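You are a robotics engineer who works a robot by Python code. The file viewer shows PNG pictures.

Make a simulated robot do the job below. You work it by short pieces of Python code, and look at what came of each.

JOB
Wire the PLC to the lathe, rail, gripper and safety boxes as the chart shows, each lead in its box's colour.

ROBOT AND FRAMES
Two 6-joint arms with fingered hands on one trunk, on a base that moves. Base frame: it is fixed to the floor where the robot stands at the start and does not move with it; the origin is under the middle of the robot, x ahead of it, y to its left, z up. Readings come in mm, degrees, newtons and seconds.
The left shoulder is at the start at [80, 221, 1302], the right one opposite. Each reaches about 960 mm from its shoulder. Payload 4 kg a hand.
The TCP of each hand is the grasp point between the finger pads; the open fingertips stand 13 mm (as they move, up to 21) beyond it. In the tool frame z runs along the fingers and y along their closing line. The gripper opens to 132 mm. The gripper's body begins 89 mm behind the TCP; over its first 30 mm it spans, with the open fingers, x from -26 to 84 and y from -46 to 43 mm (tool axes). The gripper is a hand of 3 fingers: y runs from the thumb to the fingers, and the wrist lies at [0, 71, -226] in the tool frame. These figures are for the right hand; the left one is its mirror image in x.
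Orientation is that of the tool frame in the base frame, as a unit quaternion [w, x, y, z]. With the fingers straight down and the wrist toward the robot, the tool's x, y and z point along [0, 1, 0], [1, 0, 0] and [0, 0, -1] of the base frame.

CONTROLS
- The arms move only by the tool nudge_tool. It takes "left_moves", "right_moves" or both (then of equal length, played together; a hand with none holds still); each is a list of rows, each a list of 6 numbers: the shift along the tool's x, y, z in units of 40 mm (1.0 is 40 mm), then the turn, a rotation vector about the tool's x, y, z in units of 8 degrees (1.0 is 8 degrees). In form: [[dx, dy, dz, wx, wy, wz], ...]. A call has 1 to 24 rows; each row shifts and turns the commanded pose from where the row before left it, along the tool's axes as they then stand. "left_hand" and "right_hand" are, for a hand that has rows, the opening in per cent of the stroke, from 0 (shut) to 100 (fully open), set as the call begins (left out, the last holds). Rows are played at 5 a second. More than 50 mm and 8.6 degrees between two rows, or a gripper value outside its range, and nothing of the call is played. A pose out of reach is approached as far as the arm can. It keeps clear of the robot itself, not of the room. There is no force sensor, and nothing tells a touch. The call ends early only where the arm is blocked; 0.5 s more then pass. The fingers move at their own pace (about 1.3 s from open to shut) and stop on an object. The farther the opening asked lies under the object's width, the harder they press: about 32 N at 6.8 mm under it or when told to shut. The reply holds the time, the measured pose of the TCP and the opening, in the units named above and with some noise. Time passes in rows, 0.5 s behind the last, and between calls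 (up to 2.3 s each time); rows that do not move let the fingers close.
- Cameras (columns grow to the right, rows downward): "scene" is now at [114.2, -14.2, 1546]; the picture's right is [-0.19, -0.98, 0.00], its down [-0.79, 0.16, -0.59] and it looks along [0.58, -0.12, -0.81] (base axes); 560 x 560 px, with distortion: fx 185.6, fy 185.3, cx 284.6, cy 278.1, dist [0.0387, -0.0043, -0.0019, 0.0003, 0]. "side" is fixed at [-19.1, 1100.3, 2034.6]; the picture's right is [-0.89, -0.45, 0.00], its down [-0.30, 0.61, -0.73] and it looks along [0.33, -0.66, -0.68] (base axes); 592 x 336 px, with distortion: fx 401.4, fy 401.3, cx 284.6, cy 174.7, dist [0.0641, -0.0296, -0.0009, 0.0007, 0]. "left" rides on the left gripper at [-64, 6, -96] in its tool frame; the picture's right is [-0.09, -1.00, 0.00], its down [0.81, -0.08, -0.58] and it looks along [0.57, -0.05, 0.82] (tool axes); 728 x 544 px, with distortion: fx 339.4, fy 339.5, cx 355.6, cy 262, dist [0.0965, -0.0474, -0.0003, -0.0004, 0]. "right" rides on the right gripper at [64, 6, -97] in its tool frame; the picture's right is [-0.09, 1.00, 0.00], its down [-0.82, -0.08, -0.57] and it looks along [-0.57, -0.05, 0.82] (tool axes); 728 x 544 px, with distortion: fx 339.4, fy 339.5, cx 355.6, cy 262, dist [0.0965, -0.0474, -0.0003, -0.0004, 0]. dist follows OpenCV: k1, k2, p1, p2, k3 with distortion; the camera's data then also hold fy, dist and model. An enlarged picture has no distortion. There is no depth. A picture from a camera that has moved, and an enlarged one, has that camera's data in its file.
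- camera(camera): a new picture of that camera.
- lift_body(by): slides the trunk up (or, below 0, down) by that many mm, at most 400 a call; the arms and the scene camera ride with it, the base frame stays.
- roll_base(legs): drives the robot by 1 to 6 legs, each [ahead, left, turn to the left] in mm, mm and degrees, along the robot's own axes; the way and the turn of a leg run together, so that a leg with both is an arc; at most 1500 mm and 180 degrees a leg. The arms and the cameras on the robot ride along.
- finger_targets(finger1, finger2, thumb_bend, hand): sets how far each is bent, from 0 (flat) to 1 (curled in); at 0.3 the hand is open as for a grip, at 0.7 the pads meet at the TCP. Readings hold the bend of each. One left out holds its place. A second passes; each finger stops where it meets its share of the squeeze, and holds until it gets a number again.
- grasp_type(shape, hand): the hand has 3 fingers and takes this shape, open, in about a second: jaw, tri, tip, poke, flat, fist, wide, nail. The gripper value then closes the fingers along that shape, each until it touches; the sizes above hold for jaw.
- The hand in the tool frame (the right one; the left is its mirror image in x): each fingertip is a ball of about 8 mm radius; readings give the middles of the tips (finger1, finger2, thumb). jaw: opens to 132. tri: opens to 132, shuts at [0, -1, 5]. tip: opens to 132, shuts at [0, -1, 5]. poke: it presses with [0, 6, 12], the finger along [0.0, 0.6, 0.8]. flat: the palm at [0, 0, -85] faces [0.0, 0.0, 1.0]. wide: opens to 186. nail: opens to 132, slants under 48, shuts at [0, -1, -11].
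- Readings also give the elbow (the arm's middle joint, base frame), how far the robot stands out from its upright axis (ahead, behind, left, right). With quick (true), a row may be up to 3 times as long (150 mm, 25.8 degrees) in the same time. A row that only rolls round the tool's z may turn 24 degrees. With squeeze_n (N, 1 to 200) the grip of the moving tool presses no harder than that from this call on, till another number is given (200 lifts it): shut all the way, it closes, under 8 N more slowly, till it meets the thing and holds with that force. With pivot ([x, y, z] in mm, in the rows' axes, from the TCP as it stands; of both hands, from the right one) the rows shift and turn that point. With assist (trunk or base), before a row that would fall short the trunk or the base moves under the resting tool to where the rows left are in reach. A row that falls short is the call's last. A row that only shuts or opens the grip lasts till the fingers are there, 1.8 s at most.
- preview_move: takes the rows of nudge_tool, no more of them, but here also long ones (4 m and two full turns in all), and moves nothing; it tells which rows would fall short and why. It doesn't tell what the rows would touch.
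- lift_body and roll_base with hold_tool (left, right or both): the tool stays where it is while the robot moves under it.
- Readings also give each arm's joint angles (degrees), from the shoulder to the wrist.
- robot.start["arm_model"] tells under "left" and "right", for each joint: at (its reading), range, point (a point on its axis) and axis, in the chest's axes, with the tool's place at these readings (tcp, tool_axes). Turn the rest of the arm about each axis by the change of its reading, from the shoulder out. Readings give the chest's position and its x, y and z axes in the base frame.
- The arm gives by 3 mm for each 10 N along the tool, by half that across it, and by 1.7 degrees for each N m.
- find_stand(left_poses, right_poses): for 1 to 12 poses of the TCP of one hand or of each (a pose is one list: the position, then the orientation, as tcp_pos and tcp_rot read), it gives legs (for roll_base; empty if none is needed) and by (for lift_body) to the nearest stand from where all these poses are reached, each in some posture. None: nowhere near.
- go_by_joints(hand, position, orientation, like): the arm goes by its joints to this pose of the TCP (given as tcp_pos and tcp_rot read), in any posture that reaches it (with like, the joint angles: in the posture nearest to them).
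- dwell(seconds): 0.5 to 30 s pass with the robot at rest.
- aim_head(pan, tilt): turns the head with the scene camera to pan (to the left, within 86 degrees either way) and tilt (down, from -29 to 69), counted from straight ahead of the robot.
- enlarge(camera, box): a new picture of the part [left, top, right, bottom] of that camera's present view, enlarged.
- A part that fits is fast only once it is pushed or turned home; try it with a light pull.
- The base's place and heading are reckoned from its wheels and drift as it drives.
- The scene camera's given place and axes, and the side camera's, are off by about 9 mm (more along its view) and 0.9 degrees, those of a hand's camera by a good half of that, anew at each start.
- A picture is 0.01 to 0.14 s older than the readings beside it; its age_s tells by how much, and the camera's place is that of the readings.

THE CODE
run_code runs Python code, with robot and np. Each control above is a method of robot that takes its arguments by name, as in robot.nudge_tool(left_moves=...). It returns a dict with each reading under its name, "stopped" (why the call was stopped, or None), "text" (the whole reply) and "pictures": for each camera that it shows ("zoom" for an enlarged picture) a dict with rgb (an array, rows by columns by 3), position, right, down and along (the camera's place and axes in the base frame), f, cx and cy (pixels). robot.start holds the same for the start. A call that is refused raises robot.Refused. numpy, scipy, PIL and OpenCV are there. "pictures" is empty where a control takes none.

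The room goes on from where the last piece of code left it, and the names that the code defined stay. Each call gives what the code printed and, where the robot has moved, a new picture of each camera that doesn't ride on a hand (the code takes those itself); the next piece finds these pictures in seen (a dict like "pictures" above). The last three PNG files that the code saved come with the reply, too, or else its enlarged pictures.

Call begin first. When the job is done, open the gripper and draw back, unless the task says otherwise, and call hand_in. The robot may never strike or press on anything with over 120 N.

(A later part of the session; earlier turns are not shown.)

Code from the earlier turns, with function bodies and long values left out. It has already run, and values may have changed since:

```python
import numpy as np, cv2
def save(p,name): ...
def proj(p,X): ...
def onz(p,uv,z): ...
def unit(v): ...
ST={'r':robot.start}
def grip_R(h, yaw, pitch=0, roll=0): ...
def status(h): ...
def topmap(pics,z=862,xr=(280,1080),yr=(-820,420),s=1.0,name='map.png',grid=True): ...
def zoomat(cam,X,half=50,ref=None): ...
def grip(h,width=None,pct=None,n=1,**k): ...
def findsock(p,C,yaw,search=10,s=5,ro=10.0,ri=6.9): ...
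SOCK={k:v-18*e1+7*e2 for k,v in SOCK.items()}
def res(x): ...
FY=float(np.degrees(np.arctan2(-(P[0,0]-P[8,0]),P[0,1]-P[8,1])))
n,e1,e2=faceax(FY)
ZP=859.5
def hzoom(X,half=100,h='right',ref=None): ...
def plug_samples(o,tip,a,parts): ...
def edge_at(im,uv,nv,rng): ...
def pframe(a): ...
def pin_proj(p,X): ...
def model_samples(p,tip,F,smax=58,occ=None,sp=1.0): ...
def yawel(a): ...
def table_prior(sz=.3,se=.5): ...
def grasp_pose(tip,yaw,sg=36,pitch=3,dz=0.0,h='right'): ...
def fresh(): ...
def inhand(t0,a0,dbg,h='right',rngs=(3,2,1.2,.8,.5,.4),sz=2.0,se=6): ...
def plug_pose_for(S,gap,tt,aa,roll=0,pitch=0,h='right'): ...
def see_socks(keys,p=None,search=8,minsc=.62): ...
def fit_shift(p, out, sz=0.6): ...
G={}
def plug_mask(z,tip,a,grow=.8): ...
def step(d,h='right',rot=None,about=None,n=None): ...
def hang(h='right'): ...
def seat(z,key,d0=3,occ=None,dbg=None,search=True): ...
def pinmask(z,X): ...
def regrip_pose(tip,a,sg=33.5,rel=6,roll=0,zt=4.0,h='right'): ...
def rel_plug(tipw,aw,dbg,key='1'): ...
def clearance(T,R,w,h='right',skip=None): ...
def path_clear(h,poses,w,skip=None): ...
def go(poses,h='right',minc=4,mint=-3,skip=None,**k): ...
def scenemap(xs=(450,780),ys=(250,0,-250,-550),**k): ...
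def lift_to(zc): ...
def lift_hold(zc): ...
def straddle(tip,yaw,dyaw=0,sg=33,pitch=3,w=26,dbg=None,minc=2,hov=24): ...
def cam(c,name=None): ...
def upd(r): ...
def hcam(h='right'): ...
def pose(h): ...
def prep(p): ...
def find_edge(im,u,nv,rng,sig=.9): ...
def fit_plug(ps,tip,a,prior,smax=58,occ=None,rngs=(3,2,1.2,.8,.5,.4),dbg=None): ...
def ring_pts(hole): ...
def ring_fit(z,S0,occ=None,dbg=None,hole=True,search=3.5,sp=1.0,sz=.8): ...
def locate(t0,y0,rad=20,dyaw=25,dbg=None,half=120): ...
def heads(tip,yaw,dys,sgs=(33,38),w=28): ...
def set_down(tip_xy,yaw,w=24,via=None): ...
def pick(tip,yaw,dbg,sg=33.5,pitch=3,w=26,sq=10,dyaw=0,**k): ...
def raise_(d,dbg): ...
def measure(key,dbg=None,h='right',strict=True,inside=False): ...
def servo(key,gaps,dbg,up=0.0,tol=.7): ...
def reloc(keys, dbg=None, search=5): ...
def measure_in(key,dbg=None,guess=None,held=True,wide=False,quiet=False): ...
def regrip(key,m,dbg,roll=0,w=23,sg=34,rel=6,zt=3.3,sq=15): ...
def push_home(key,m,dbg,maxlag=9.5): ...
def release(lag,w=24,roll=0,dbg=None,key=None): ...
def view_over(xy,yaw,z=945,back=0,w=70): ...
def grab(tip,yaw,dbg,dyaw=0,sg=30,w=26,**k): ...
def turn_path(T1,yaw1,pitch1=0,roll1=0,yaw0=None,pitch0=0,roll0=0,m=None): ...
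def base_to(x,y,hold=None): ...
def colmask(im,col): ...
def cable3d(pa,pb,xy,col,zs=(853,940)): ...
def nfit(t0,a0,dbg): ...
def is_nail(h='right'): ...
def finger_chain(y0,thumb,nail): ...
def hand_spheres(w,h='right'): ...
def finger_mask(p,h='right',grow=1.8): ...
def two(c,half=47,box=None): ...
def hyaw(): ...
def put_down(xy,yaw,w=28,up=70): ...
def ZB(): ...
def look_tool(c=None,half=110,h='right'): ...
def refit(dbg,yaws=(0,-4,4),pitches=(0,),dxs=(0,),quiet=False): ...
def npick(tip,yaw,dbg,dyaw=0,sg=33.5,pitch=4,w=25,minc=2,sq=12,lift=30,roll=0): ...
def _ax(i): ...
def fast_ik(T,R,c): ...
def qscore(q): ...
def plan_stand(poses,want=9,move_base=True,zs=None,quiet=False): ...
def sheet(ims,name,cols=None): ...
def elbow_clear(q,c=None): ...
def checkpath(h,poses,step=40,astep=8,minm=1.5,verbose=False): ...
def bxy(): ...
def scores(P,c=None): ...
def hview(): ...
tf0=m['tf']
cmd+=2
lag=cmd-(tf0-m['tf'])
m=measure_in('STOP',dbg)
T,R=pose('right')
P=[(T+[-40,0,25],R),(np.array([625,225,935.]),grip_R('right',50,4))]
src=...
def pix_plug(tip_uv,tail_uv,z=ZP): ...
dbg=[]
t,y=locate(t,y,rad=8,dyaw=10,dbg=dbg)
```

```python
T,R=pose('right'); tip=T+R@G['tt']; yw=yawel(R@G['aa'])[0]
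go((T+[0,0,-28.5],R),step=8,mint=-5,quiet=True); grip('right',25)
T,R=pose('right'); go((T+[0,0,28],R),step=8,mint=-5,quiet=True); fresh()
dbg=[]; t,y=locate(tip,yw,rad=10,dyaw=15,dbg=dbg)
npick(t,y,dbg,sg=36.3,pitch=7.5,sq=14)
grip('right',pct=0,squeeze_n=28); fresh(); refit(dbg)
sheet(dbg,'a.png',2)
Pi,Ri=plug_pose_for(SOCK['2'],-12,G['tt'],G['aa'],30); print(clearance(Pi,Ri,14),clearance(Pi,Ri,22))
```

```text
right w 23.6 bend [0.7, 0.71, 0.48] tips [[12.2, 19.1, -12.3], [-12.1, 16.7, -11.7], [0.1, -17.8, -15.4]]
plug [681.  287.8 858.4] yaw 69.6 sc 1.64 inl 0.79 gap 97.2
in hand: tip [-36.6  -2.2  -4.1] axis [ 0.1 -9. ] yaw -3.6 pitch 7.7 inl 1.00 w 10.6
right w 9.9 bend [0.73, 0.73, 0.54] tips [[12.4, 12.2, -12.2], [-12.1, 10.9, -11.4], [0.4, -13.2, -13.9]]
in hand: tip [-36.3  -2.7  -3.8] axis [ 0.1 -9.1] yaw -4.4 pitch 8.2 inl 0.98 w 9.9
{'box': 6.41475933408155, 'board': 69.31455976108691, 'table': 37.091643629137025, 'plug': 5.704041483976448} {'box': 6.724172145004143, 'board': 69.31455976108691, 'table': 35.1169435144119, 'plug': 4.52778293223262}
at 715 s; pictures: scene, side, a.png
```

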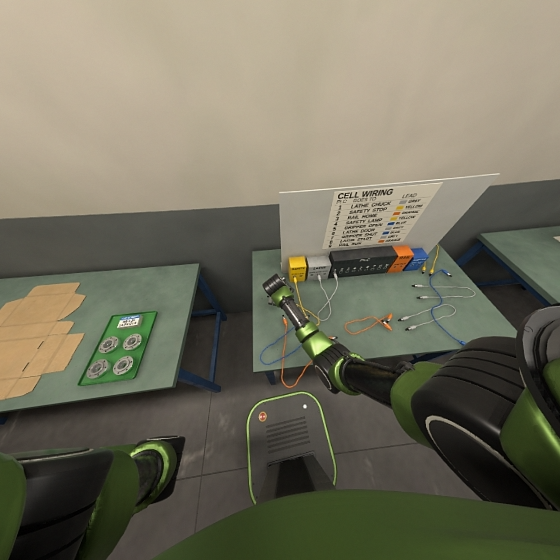

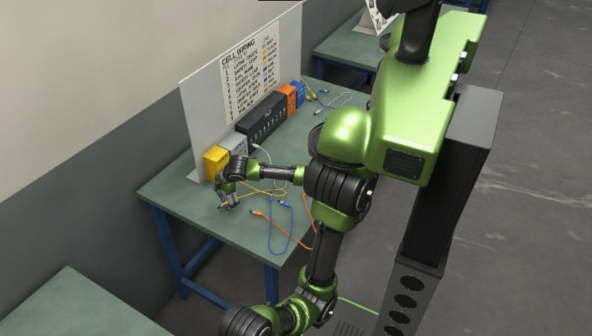

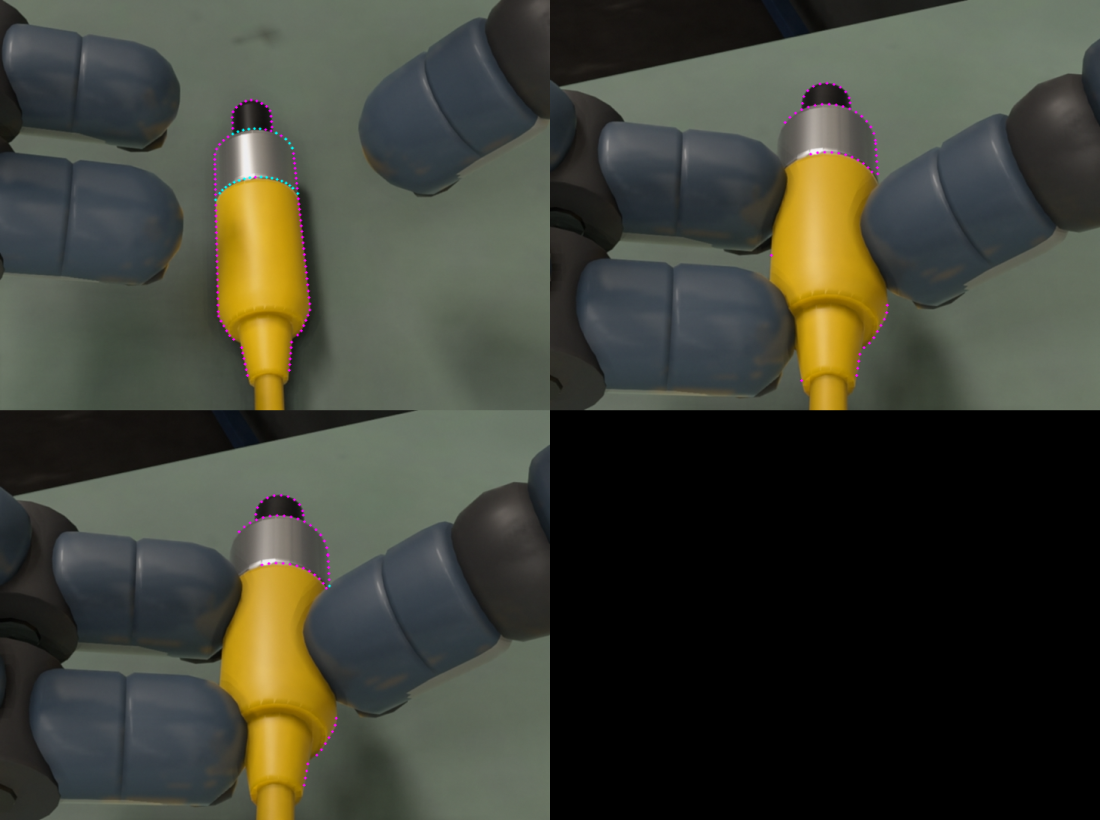

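```python
grip('right',pct=0,squeeze_n=14)
Pi,Ri=plug_pose_for(SOCK['2'],18,G['tt'],G['aa'],30)
print(Pi,plan_stand([(Pi,Ri),(Pi+n*30,Ri),(Pi-n*60+[0,0,30],Ri),(Pi+n*20-Ri[:,2]*40,Ri)],want=12))
P=[(np.array([640,235,960.]),grip_R('right',60,10)),(np.array([610,140,1080.]),grip_R('right',35,22)),(np.array([610,40,1100.]),grip_R('right',15,30))]; scores(P); go(P,step=16); fresh()
sheet(two([600,60,950],50)+[hview()],'a.png',2)
```

```text
right w 9.8 bend [0.73, 0.73, 0.54] tips [[12.4, 12.2, -12.2], [-12.1, 10.9, -11.4], [0.4, -13.4, -12.6]]
stand [  67.8  295.1 1465.4   14.4]
[ 694.  -115.7  894.2] (67.8, 295.1, np.float64(1465.4), np.float64(14.418180023981328))
[640. 235. 960.] (array([ -21.,   11.,    0.,   98.,  -25.,  -77., -127.]), np.float64(27.2), 184)
[ 610.  140. 1080.] (array([ -12.,    6.,    0.,  124.,  -29.,  -94., -117.]), np.float64(13.6), 186)
[ 610.   40. 1100.] (array([  -1.,    3.,    0.,  129.,  -32.,  -93., -107.]), np.float64(10.7), 191)
right at [ 607.2   41.6 1099.3] err [-2.8  1.6 -0.7] ang 0.41 q [  -1.    2.    0.  130.  -32.  -93. -106.] w 9.2
at 722 s; pictures: scene, side, a.png
```

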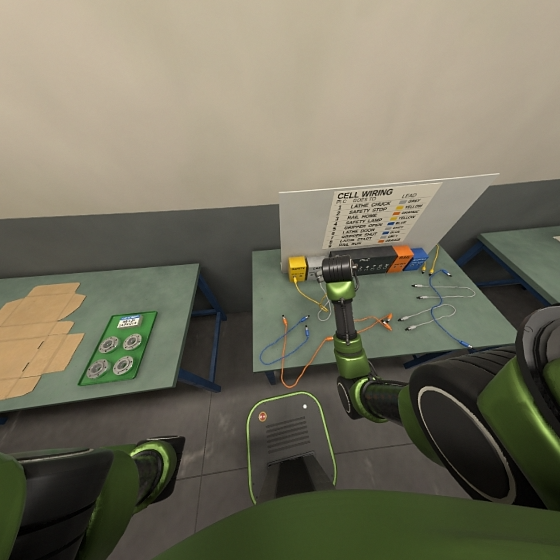

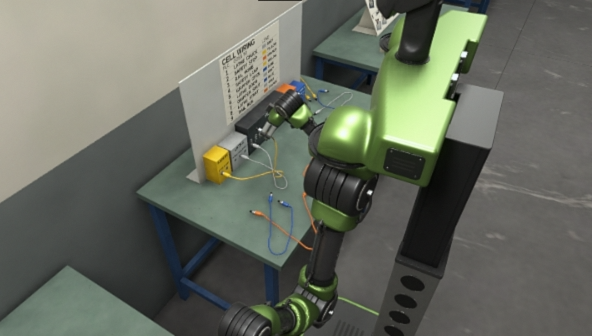

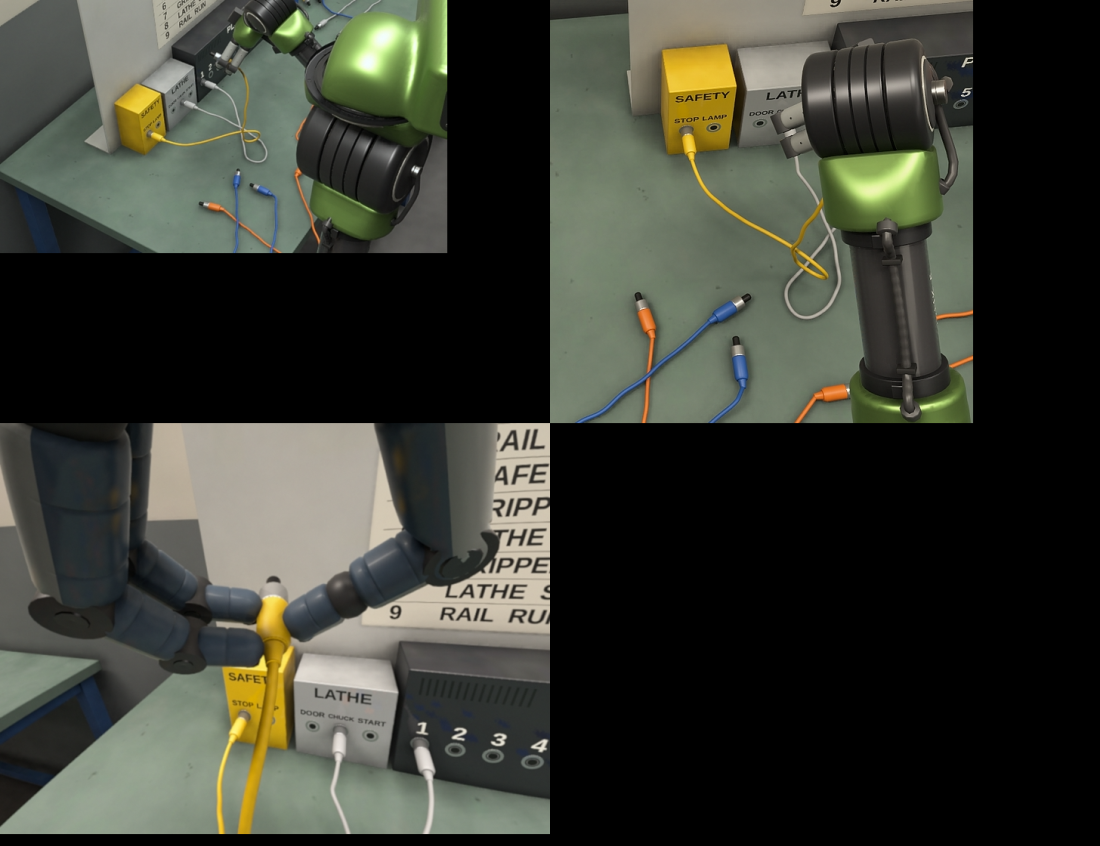

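```python
dbg=[]; refit(dbg,(0,),(0,))
Pi,Ri=plug_pose_for(SOCK['2'],18,G['tt'],G['aa'],30)
P=[(np.array([590,-90,1010.]),grip_R('right',0,18,15)),(Pi-n*45+[0,0,12],Ri)]; scores(P); go(P,step=16); fresh()
p=hzoom(SOCK['3'],170)
for k in ('2','3','4'):
    X,sc,_,xy=findsock(p,SOCK[k],FY,12); print(k,round(sc,2),np.round(xy,1))
sheet(two([620,0,900],45)+[hview(),p['rgb'][::-1,::-1]],'a.png',2)
```

```text
in hand: tip [-36.1  -2.9  -2.5] axis [-0.2 -8.4] yaw -4.1 pitch 9.1 inl 0.95 w 9.2
[ 590.  -90. 1010.] (array([  22.,    8.,    0.,  112.,  -18.,  -96., -109.]), np.float64(19.3), 185)
[ 649. -112.  907.] (array([  27.,   21.,    0.,   76.,   -6.,  -84., -111.]), np.float64(26.0), 195)
right at [ 652.3 -114.3  906.3] err [ 3.  -2.  -0.8] ang 0.50 q [  27.   21.    0.   76.   -6.  -84. -111.] w 9.1
2 0.87 [1.4 0.2]
3 0.87 [1.4 0.4]
4 0.45 [1.1 0.6]
at 727 s; pictures: scene, side, a.png
```

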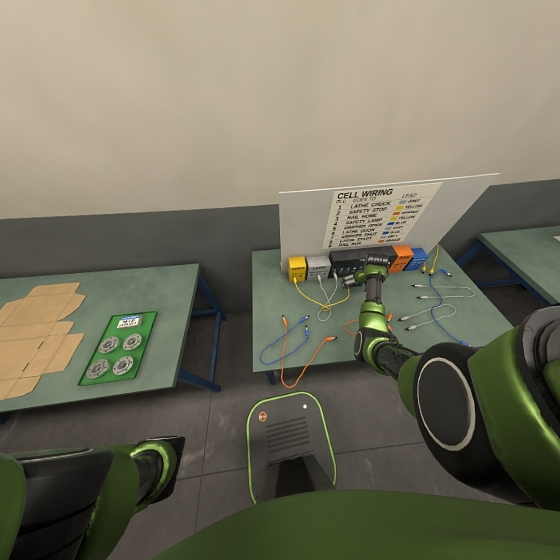

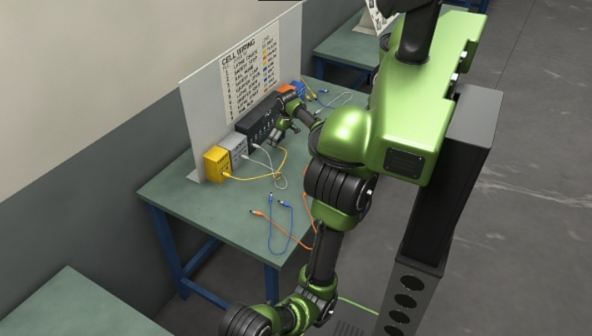

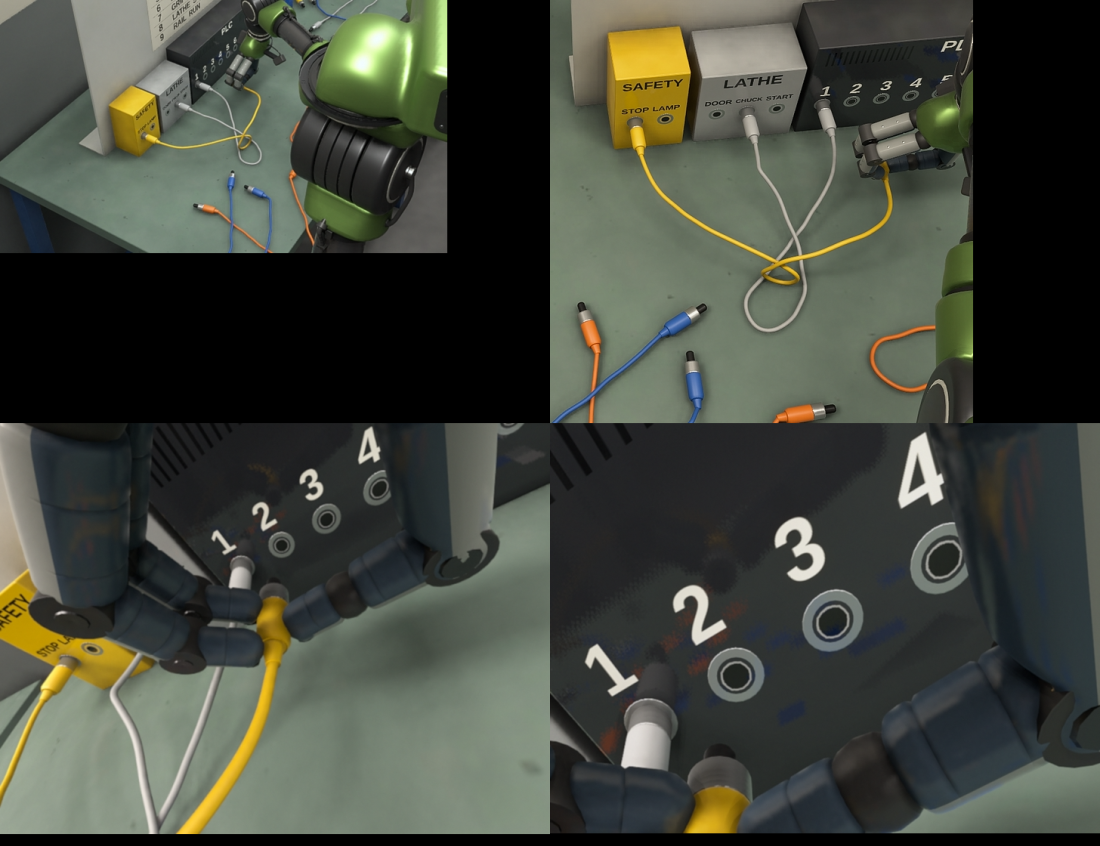

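```python
dbg=[]
print(reloc(['2','3'],None,3)); refit([],(0,),(0,))
Pi,Ri=plug_pose_for(SOCK['2'],18,G['tt'],G['aa'],30); go((Pi,Ri),step=10,minc=3); fresh()
e=servo('2',[9,2.5],dbg,up=.3)
sheet(dbg[-4:],'a.png',2)
```

```text
reloc 2 [ 0.5 -1.3 -0.6] 81 81
reloc 3 [ 0.4 -1.4 -0.7] 81 81
[ 0.5 -1.3  0. ]
in hand: tip [-36.   -3.3  -1.7] axis [-0.3 -8.2] yaw -4.7 pitch 10.3 inl 0.82 w 9.1
right at [ 692.5 -115.9  895.6] err [-2.2  1.2  0.3] ang 0.35 q [  26.   27.    0.   64.   -5.  -78. -109.] w 9.2
2 gap 19.1 right 1.3 up -0.7 | yaw 0.1 el 0.1 | tip [-36.1  -3.4  -1.6] cz -8.2 inl 0.86 ring 77/77 jump 1.1 w 9.2
2 gap 8.4 right 0.1 up -0.3 | yaw 0.0 el 0.1 | tip [-36.2  -3.4  -1.6] cz -8.0 inl 0.96 ring 59/59 jump 0.9 w 9.2
2 gap 1.8 right -0.5 up -1.7 | yaw -0.2 el 0.4 | tip [-36.2  -3.4  -1.8] cz -7.9 inl 0.98 ring 46/46 jump 0.7 w 9.2
2 gap 1.4 right -0.1 up 0.4 | yaw -0.2 el 0.5 | tip [-36.3  -3.4  -1.7] cz -7.8 inl 1.00 ring 50/50 jump 0.9 w 9.2
2 gap 1.4 right 0.2 up 0.3 | yaw -0.3 el 0.6 | tip [-36.3  -3.4  -1.7] cz -7.8 inl 0.96 ring 51/51 jump 0.5 w 9.2
at 734 s; pictures: scene, side, a.png
```

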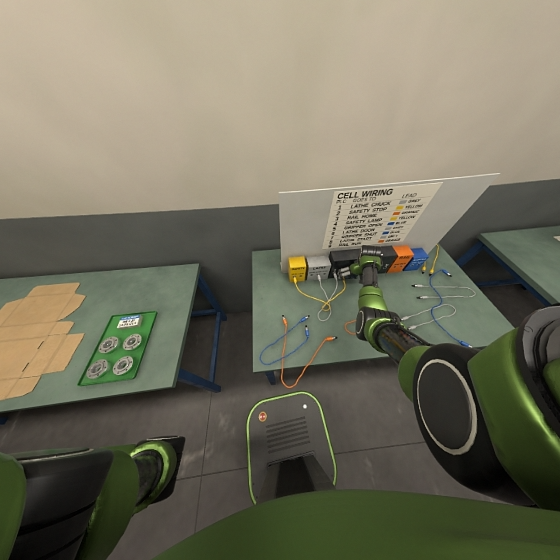

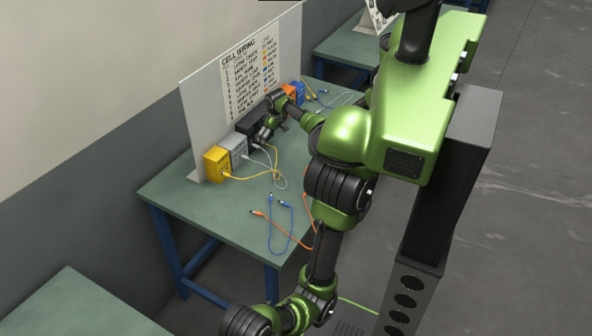

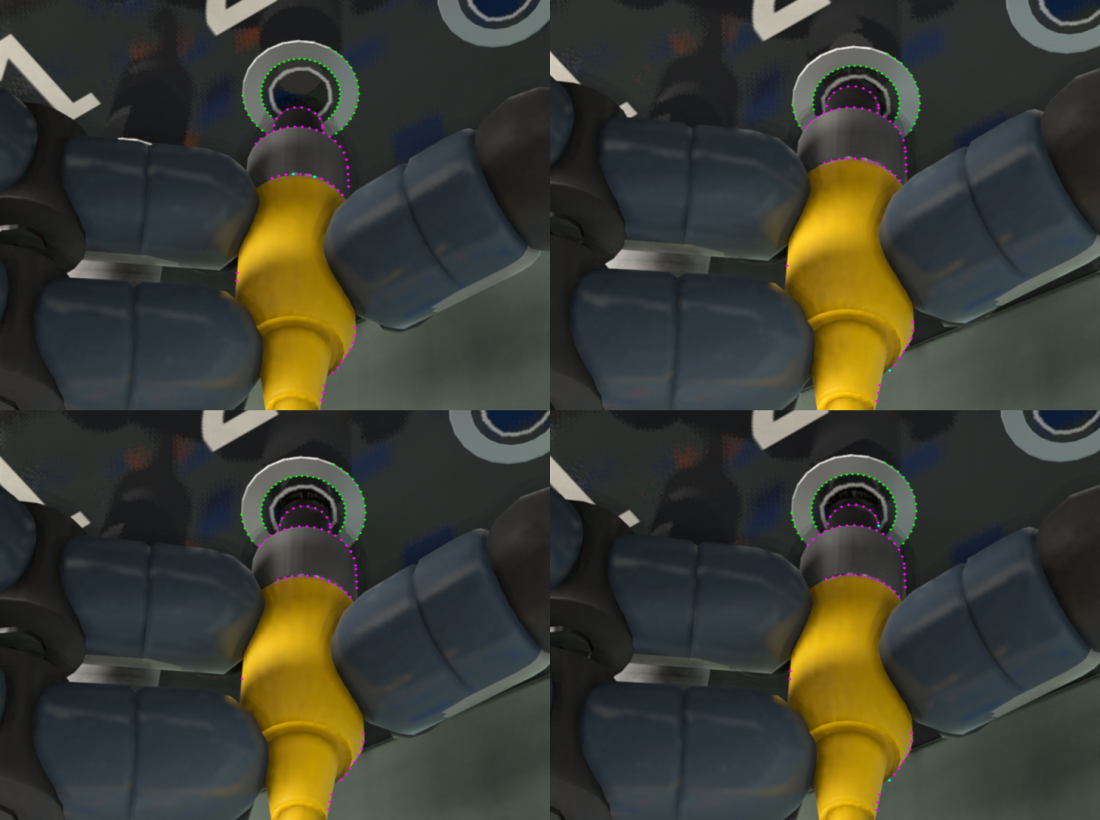

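```python
src='''
def feed(key,e,dbg,goal=5.3):
    gap=e@n; T0,R0=pose('right'); cmd=0; s0=G['tt'][0]; a0=G['aa'].copy()
    for d in (gap+2.5,3,2,2):
        step(n*d,n=2); cmd+=d; m=measure_in(key,dbg); lag=cmd-(pose('right')[0]-T0)@n; slip=G['tt'][0]-s0; rot=np.degrees(np.linalg.norm(G['aa']-a0))
        print('   cmd %.1f lag %.1f slip %.1f rot %.1f'%(cmd,lag,slip,rot))
        if m['inl']<.65: raise RuntimeError('poor fit')
        if m['dep']>=goal: break
        if lag>4.5 or slip>2.5 or rot>5: raise RuntimeError('pin does not enter')
    m['lag']=lag
    return m
def snap(key,m,dbg,maxlag=9):
    T0,R0=pose('right'); cmd=0; l0=m.get('lag',0); s0=G['tt'][0]; home=False
    while True:
        d=2 if home else 2.5; step(n*d,n=2); cmd+=d; m=measure_in(key,dbg,wide=True); lag=l0+cmd-(pose('right')[0]-T0)@n; slip=G['tt'][0]-s0
        print('   cmd %.1f lag %.1f slip %.1f'%(cmd,lag,slip)); m['lag']=lag; m['home']=home
        if home: return m
        if m['dep']>10 and m['inl']>.65: home=True
        elif lag>maxlag or slip>3.2 or m['tf']<23 or ST['r']['right_grip_width']<7: print('NOT HOME'); return m
def pull_release(key,m,dbg,w=22):
    T0,R0=pose('right'); step(-n*(m['lag']+2.0),n=3); m2=measure_in(key,dbg); print('   pull: hand back %.1f of %.1f'%((T0-pose('right')[0])@n,m['lag']+2))
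    step(n*4,n=2); m3=measure_in(key,None)
    release(3,w,dbg=dbg,key=key); return m2
'''
open('lib25.py','w').write(src); exec(src)
dbg=[]
try: m=feed('2',e,dbg)
finally: sheet(dbg[-4:],'a.png',2)
```

```text
2 depth 2.1 yaw -0.8 el 0.8 | tip [-36.7  -3.7  -1.8] cy -0.3 cz -7.7 inl 0.97 ring 40 | tcp-face 33.9 w 9.2 roll 30.6 pitch 10.1 yaw 4.9
   cmd 3.9 lag 1.1 slip -0.4 rot 0.5
2 depth 6.0 yaw -1.5 el 1.8 | tip [-37.6  -3.8  -1. ] cy -0.3 cz -6.3 inl 0.92 ring 17 | tcp-face 31.0 w 9.2 roll 30.4 pitch 10.3 yaw 4.9
   cmd 6.9 lag 0.9 slip -1.3 rot 1.6
at 735 s; pictures: scene, side, a.png
```

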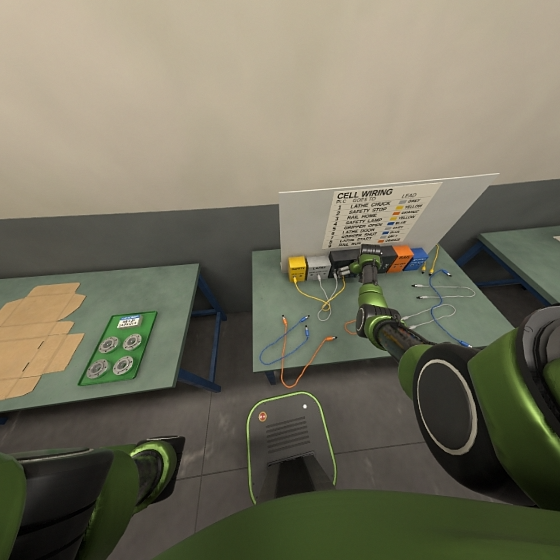

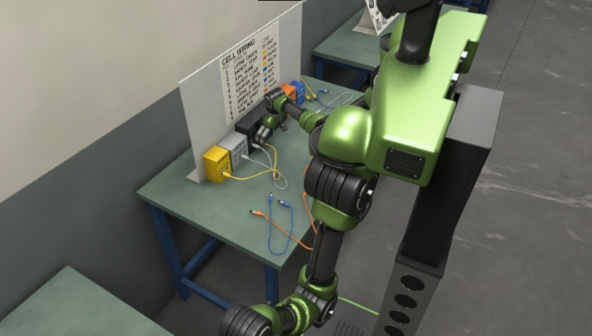

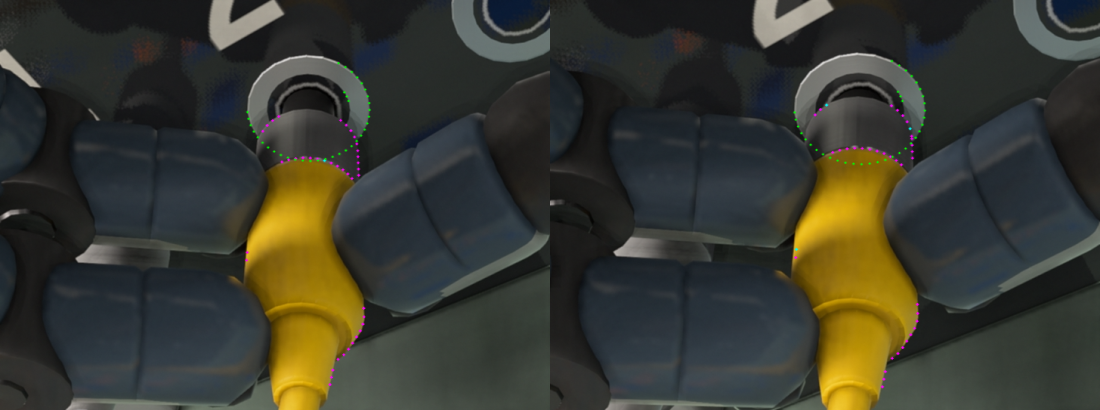

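```python
dbg=[]
try:
    m=regrip('2',m,dbg,roll=30,w=22,sg=35.5,rel=6,zt=-11,sq=28)
    m=snap('2',m,dbg)
finally: sheet(dbg[-6:],'a.png',3)
```

```text
right w 21.4 bend [0.69, 0.69, 0.48] tips [[12.0, 18.2, -11.2], [-11.9, 19.0, -10.7], [0.0, -19.9, -12.0]]
2 depth 4.1 yaw -0.7 el 3.3 | tip [-36.7  -3.5  -1.8] cy -1.0 cz -6.4 inl 0.92 ring 32 | tcp-face 31.9 w 21.4 roll 30.4 pitch 10.2 yaw 5.0
2 depth 4.2 yaw -0.8 el 3.2 | tip [-35.1  -0.6  -6.9] cy -0.5 cz -10.5 inl 0.92 ring 31 | tcp-face 29.5 w 21.4 roll 30.3 pitch 9.0 yaw 1.2
right w 11.1 bend [0.73, 0.73, 0.54] tips [[12.4, 13.2, -11.3], [-11.7, 12.5, -10.8], [0.0, -12.5, -14.1]]
2 depth 6.0 yaw -3.3 el 4.0 | tip [-38.3  -1.1  -6.7] cy 0.3 cz -9.4 inl 0.85 ring 27 | tcp-face 30.7 w 10.5 roll 30.2 pitch 9.0 yaw 1.2
2 depth 6.4 yaw -0.4 el 0.7 | tip [-37.9  -1.2  -7.1] cy 0.1 cz -9.7 inl 0.96 ring 21 | tcp-face 30.8 w 10.5 roll 30.8 pitch 4.6 yaw 2.0
2 depth 7.0 yaw 0.9 el 0.2 | tip [-37.   -0.6  -7.4] cy 0.2 cz -10.4 inl 0.93 ring 16 | tcp-face 29.3 w 10.5 roll 30.7 pitch 4.4 yaw 2.2
   cmd 2.5 lag 1.3 slip 0.9
2 depth 7.5 yaw 0.9 el -0.5 | tip [-36.2  -0.7  -8. ] cy 0.2 cz -11.4 inl 1.00 ring 15 | tcp-face 28.0 w 10.4 roll 30.8 pitch 4.4 yaw 2.0
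   cmd 5.0 lag 2.3 slip 1.7
2 depth 8.4 yaw -0.2 el 2.1 | tip [-37.2  -0.7  -8.2] cy 0.0 cz -9.8 inl 0.91 ring 13 | tcp-face 28.1 w 9.7 roll 30.7 pitch 4.4 yaw 2.0
   cmd 7.5 lag 4.8 slip 0.7
2 depth 11.6 yaw -1.3 el 2.2 | tip [-37.5  -1.4  -7.9] cy -0.1 cz -9.2 inl 0.88 ring 11 | tcp-face 25.2 w 9.7 roll 30.7 pitch 4.5 yaw 1.9
   cmd 10.0 lag 4.7 slip 0.4
2 depth 12.7 yaw -2.5 el 5.0 | tip [-37.2  -1.  -10.5] cy 0.0 cz -9.7 inl 0.71 ring -8 | tcp-face 23.6 w 9.7 roll 30.7 pitch 4.5 yaw 2.0
   cmd 12.0 lag 4.7 slip 0.7
at 746 s; pictures: scene, side, a.png
```

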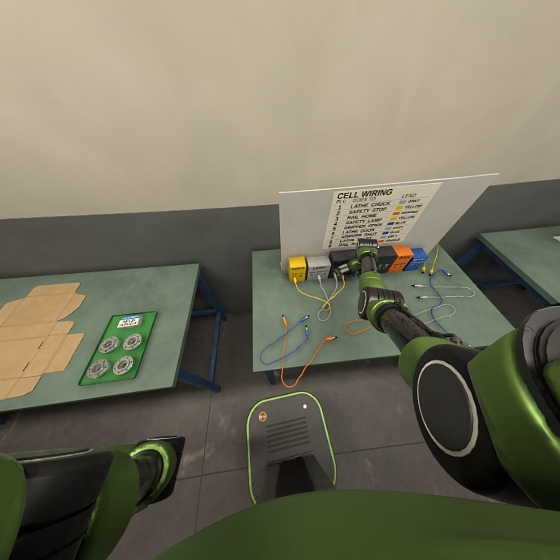

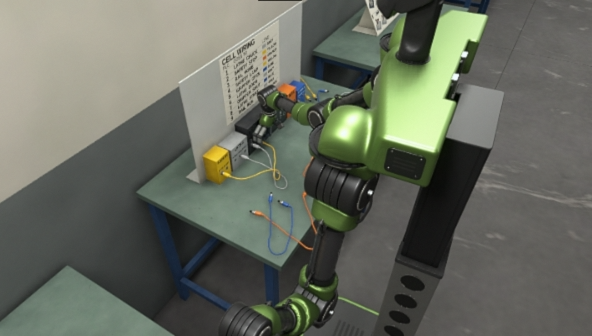

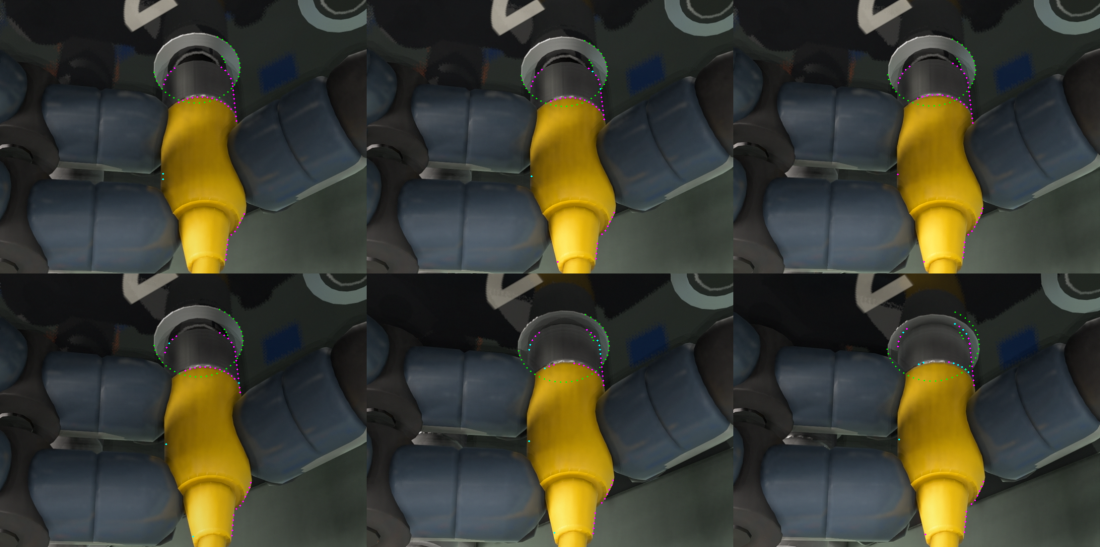

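```python
dbg=[]
try: pull_release('2',m,dbg)
finally: sheet(dbg[-6:],'a.png',2)
T,R=pose('right'); go([(T-n*50+[0,-10,30],R),(np.array([560,-200,1000.]),grip_R('right',0,8))],quiet=True); fresh()
_=scenemap()
```

```text
2 depth 12.0 yaw -0.3 el -0.6 | tip [-36.5  -1.8  -7.7] cy -0.2 cz -10.8 inl 0.89 ring 11 | tcp-face 23.8 w 9.7 roll 30.6 pitch 4.6 yaw 2.0
   pull: hand back 0.4 of 6.7
2 depth 11.2 yaw 0.7 el -2.6 | tip [-35.5  -1.9  -7.3] cy -0.2 cz -11.7 inl 0.97 ring 11 | tcp-face 23.7 w 9.8 roll 30.6 pitch 4.5 yaw 2.0
right w 22.4 bend [0.69, 0.69, 0.48] tips [[11.4, 19.1, -10.9], [-11.7, 18.6, -10.8], [0.2, -20.7, -12.3]]
at 755 s; pictures: scene, side, a.png, map.png
```

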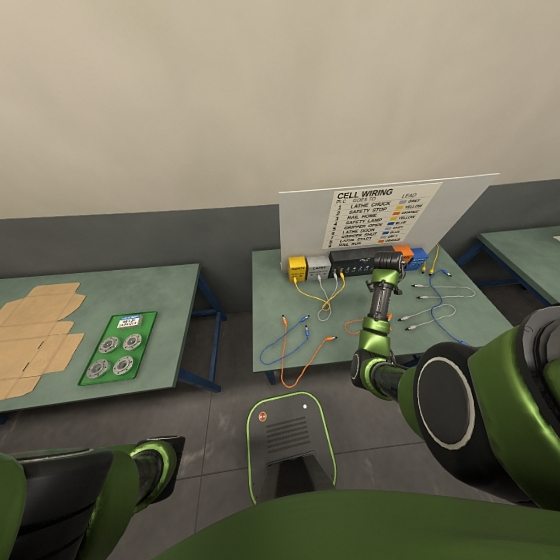

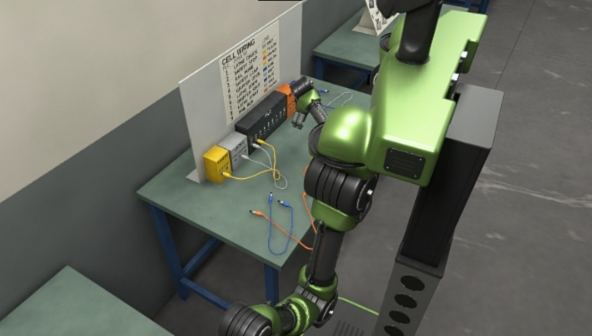

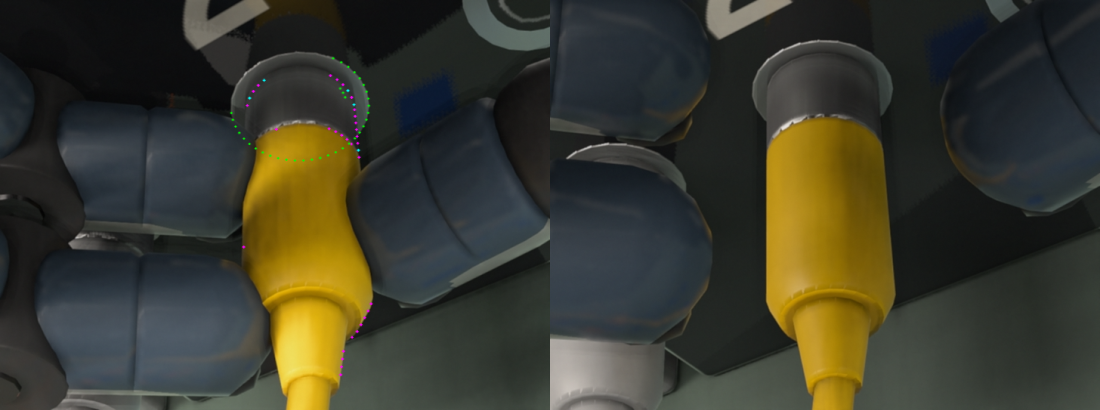

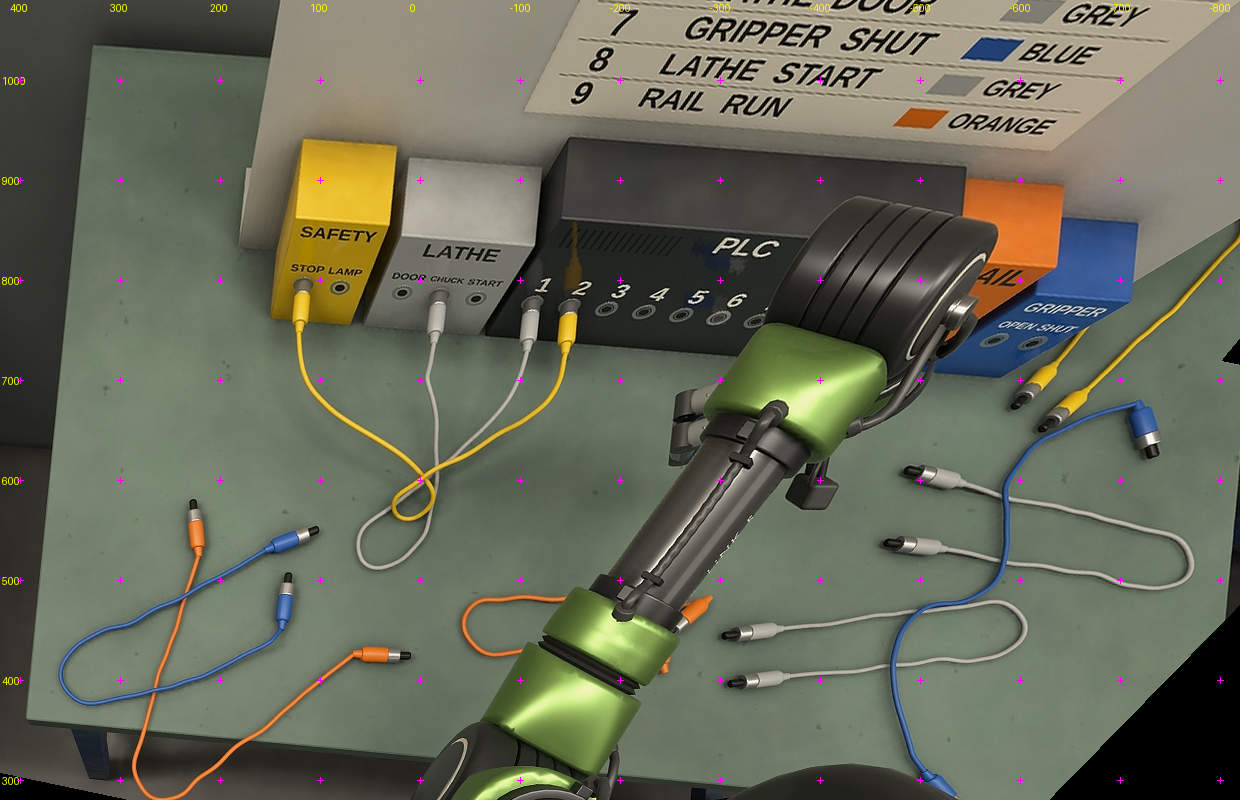

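```python
lift_to(1550); base_to(-80,20); fresh(); status('right')
P=[(np.array([420,-245,950.]),grip_R('right',0,0))]; scores(P); go(P); grip('right',60); fresh()
save(hview(),'a.png'); save(zoomat('scene',[380,-480,860],45),'b.png')
```

```text
base [-79.8, 26.2, -0.2] None
right p [ 412.1 -469.6 1085.3] q [  27.7   11.     0.   105.9  -31.3  -89.5 -122.2] w 22.3 stopped None t 759.4
[ 420. -245.  950.] (array([ -3.,   6.,   0.,  89., -40., -96., -91.]), np.float64(18.8), 271)
right at [ 420.8 -243.9  950.8] err [0.8 1.1 0.8] ang 0.44 q [ -3.   6.   0.  90. -40. -97. -91.] w 22.3
right w 59.8 bend [0.53, 0.54, 0.48] tips [[12.6, 37.9, -3.4], [-12.3, 37.3, -2.2], [-1.3, -38.6, -4.6]]
at 763 s; pictures: scene, side, a.png, b.png
```

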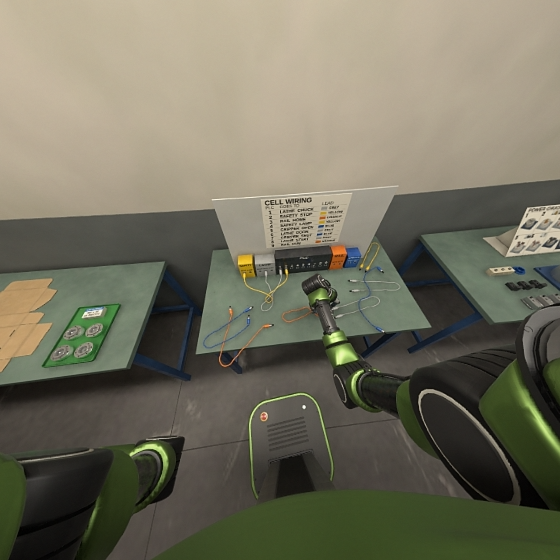

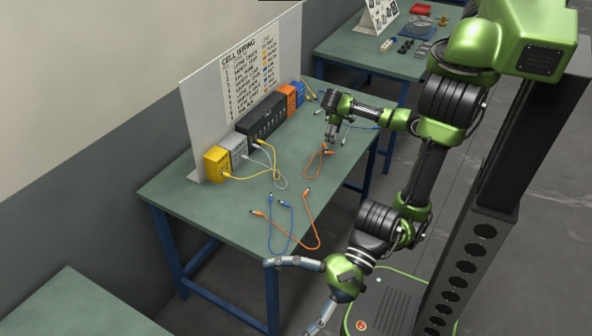

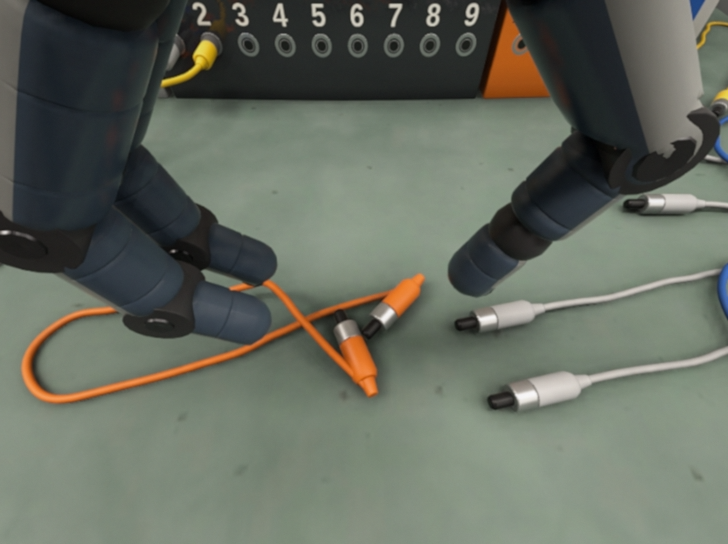

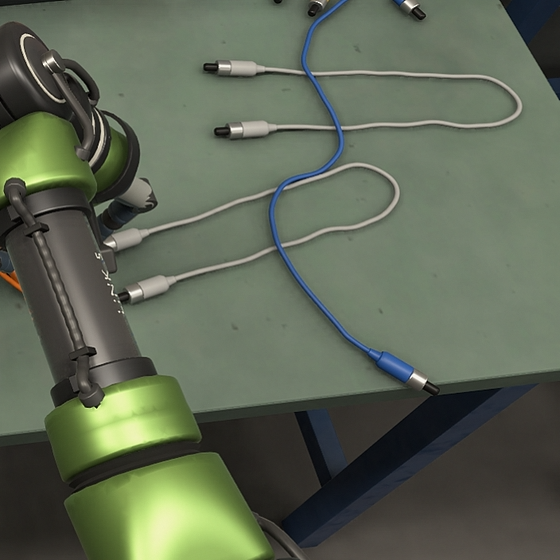

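```python
grip('right',110); fresh()
z=hzoom([450,-250,860],130); topmap([z],z=859,xr=(385,525),yr=(-345,-155),s=5,name='a.png')
t1,y1=pix_plug((338,311),(372,396)) if False else (None,None)
dbg=[]
tN,yN=locate((468,-224),15,rad=10,dyaw=15,dbg=dbg); tF,yF=locate((450,-243),138,rad=10,dyaw=15,dbg=dbg)
sheet(dbg,'b.png')
```

```text
right w 110.3 bend [0.37, 0.37, 0.37] tips [[11.6, 63.3, 5.1], [-11.4, 63.2, 4.5], [-0.5, -63.1, 3.6]]
plug [ 464.5 -229.9  859.1] yaw 17.5 sc 1.75 inl 0.82 gap 274.3
plug [ 444.8 -245.5  859.7] yaw 133.6 sc 1.82 inl 0.73 gap 292.8
at 765 s; pictures: scene, side, a.png, b.png
```

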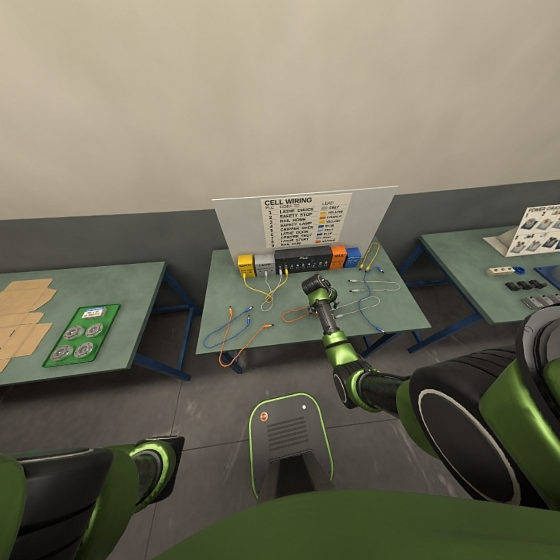

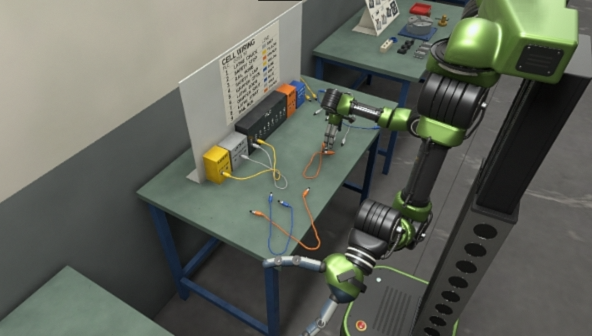

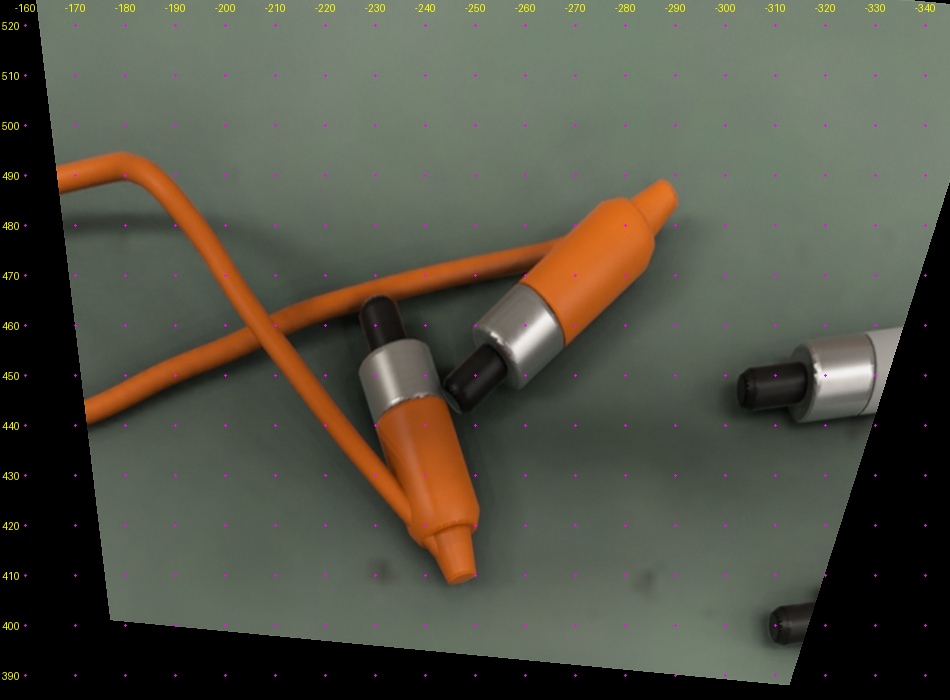

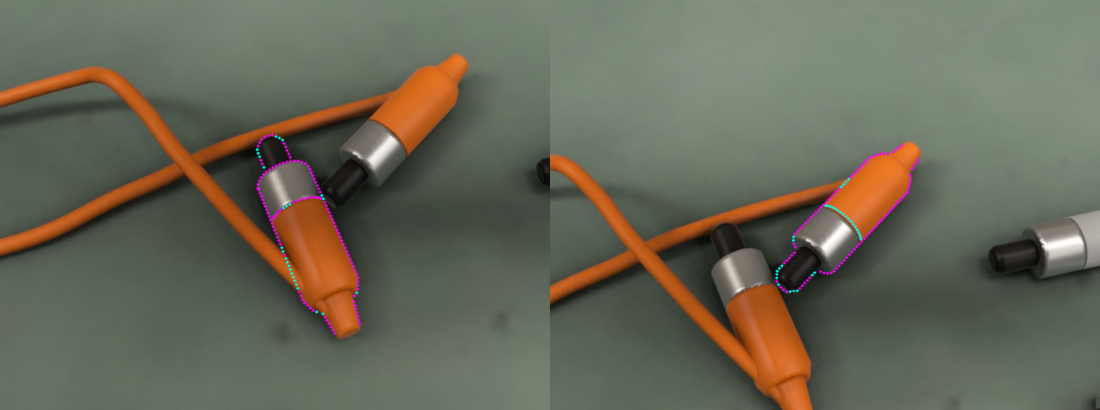

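```python
pa=hzoom([470,-170,862],150)
go((np.array([455,-150,945.]),grip_R('right',55,0)),quiet=True); fresh()
pb=hzoom([470,-170,862],170)
mk=colmask(pa['rgb'],'orange')
# centre line of the upper strand in view a
pts=[]
for y in (-215,-205,-195,-185,-170,-150,-130,-110,-90):
    xs=np.arange(430,520,.5); X=np.c_[xs,np.full_like(xs,y),np.full_like(xs,857.)]; uv=np.round(proj(pa,X)).astype(int)
    ok=(uv[:,0]>=0)&(uv[:,0]<728)&(uv[:,1]>=0)&(uv[:,1]<544); h=np.zeros(len(xs),bool); h[ok]=mk[uv[ok,1],uv[ok,0]]
    runs=np.split(xs[h],np.where(np.diff(xs[h])>1)[0]+1)
    for r in runs:
        if len(r)>3: print(y,round(r.mean(),1),cable3d(pa,pb,(r.mean(),y),'orange',(850,900)))
sheet([pa['rgb'][::-1,::-1],pb['rgb'][::-1,::-1]],'a.png')
```

```text
-215 450.2 [[447.0, -215.9, 863.5]]
-215 463.2 [[464.7, -214.7, 854.5]]
-205 461.8 [[454.7, -207.3, 869.5], [442.9, -211.2, 890.2]]
-195 454.5 [[456.1, -194.3, 854.0]]
-195 478.8 [[467.1, -199.3, 874.8]]
-185 450.0 [[451.6, -184.1, 853.8]]
-185 490.5 [[475.6, -191.0, 877.8], [460.4, -197.2, 899.0]]
-170 443.2 [[444.8, -168.8, 853.8]]
-170 491.5 [[487.3, -172.1, 862.8]]
-150 438.2 [[439.8, -148.3, 853.5]]
-150 486.0 [[485.5, -150.4, 857.8]]
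-130 433.5 [[435.1, -127.8, 853.2]]
-110 431.2 [[432.2, -108.5, 854.8]]
at 768 s; pictures: scene, side, a.png
```

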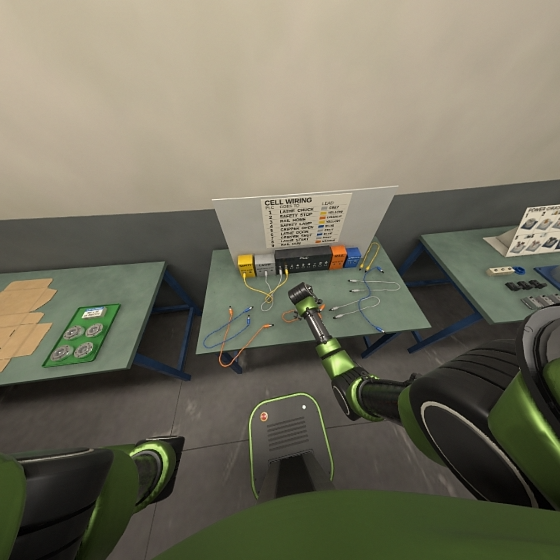

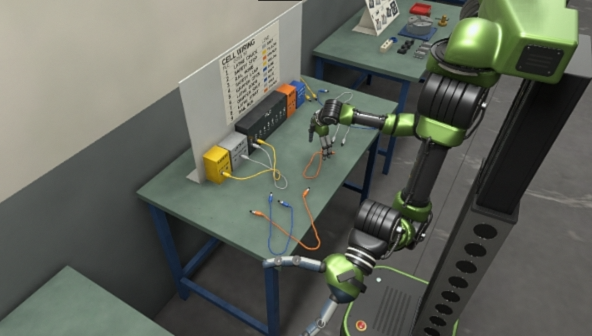

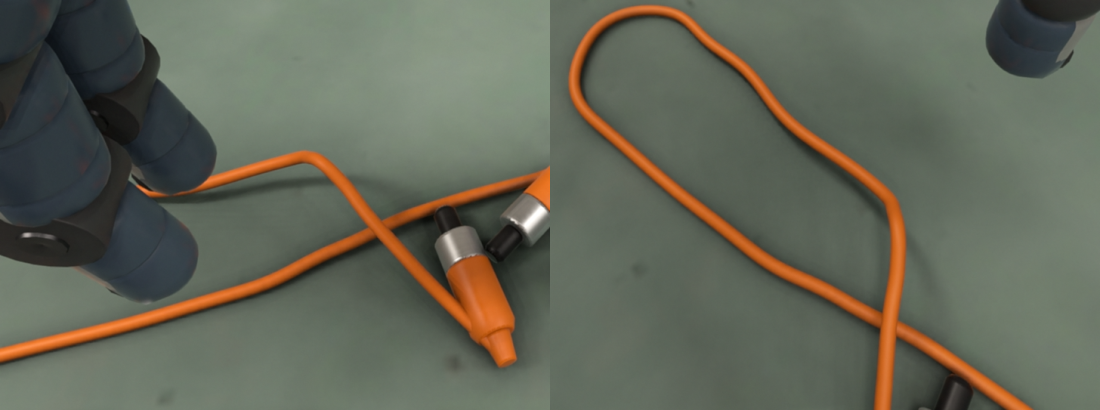

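```python
upd(robot.grasp_type(shape='jaw',hand='right'))
R=grip_R('right',42,0)
go((np.array([468,-197,905.]),R),hand=24/1.32,quiet=True); fresh(); a=look_tool((0,0,30),130)
go((np.array([468,-197,871.]),R),step=8,quiet=True); fresh(); b=look_tool((0,0,5),130); status('right')
sheet([a['rgb'][::-1,::-1],b['rgb'][::-1,::-1]],'a.png')
```

```text
right p [ 468.6 -196.8  872.3] q [  -7.2    8.3    0.    73.5  -36.8  -62.1 -112.9] w 24.3 stopped None t 772.6
at 773 s; pictures: scene, side, a.png
```

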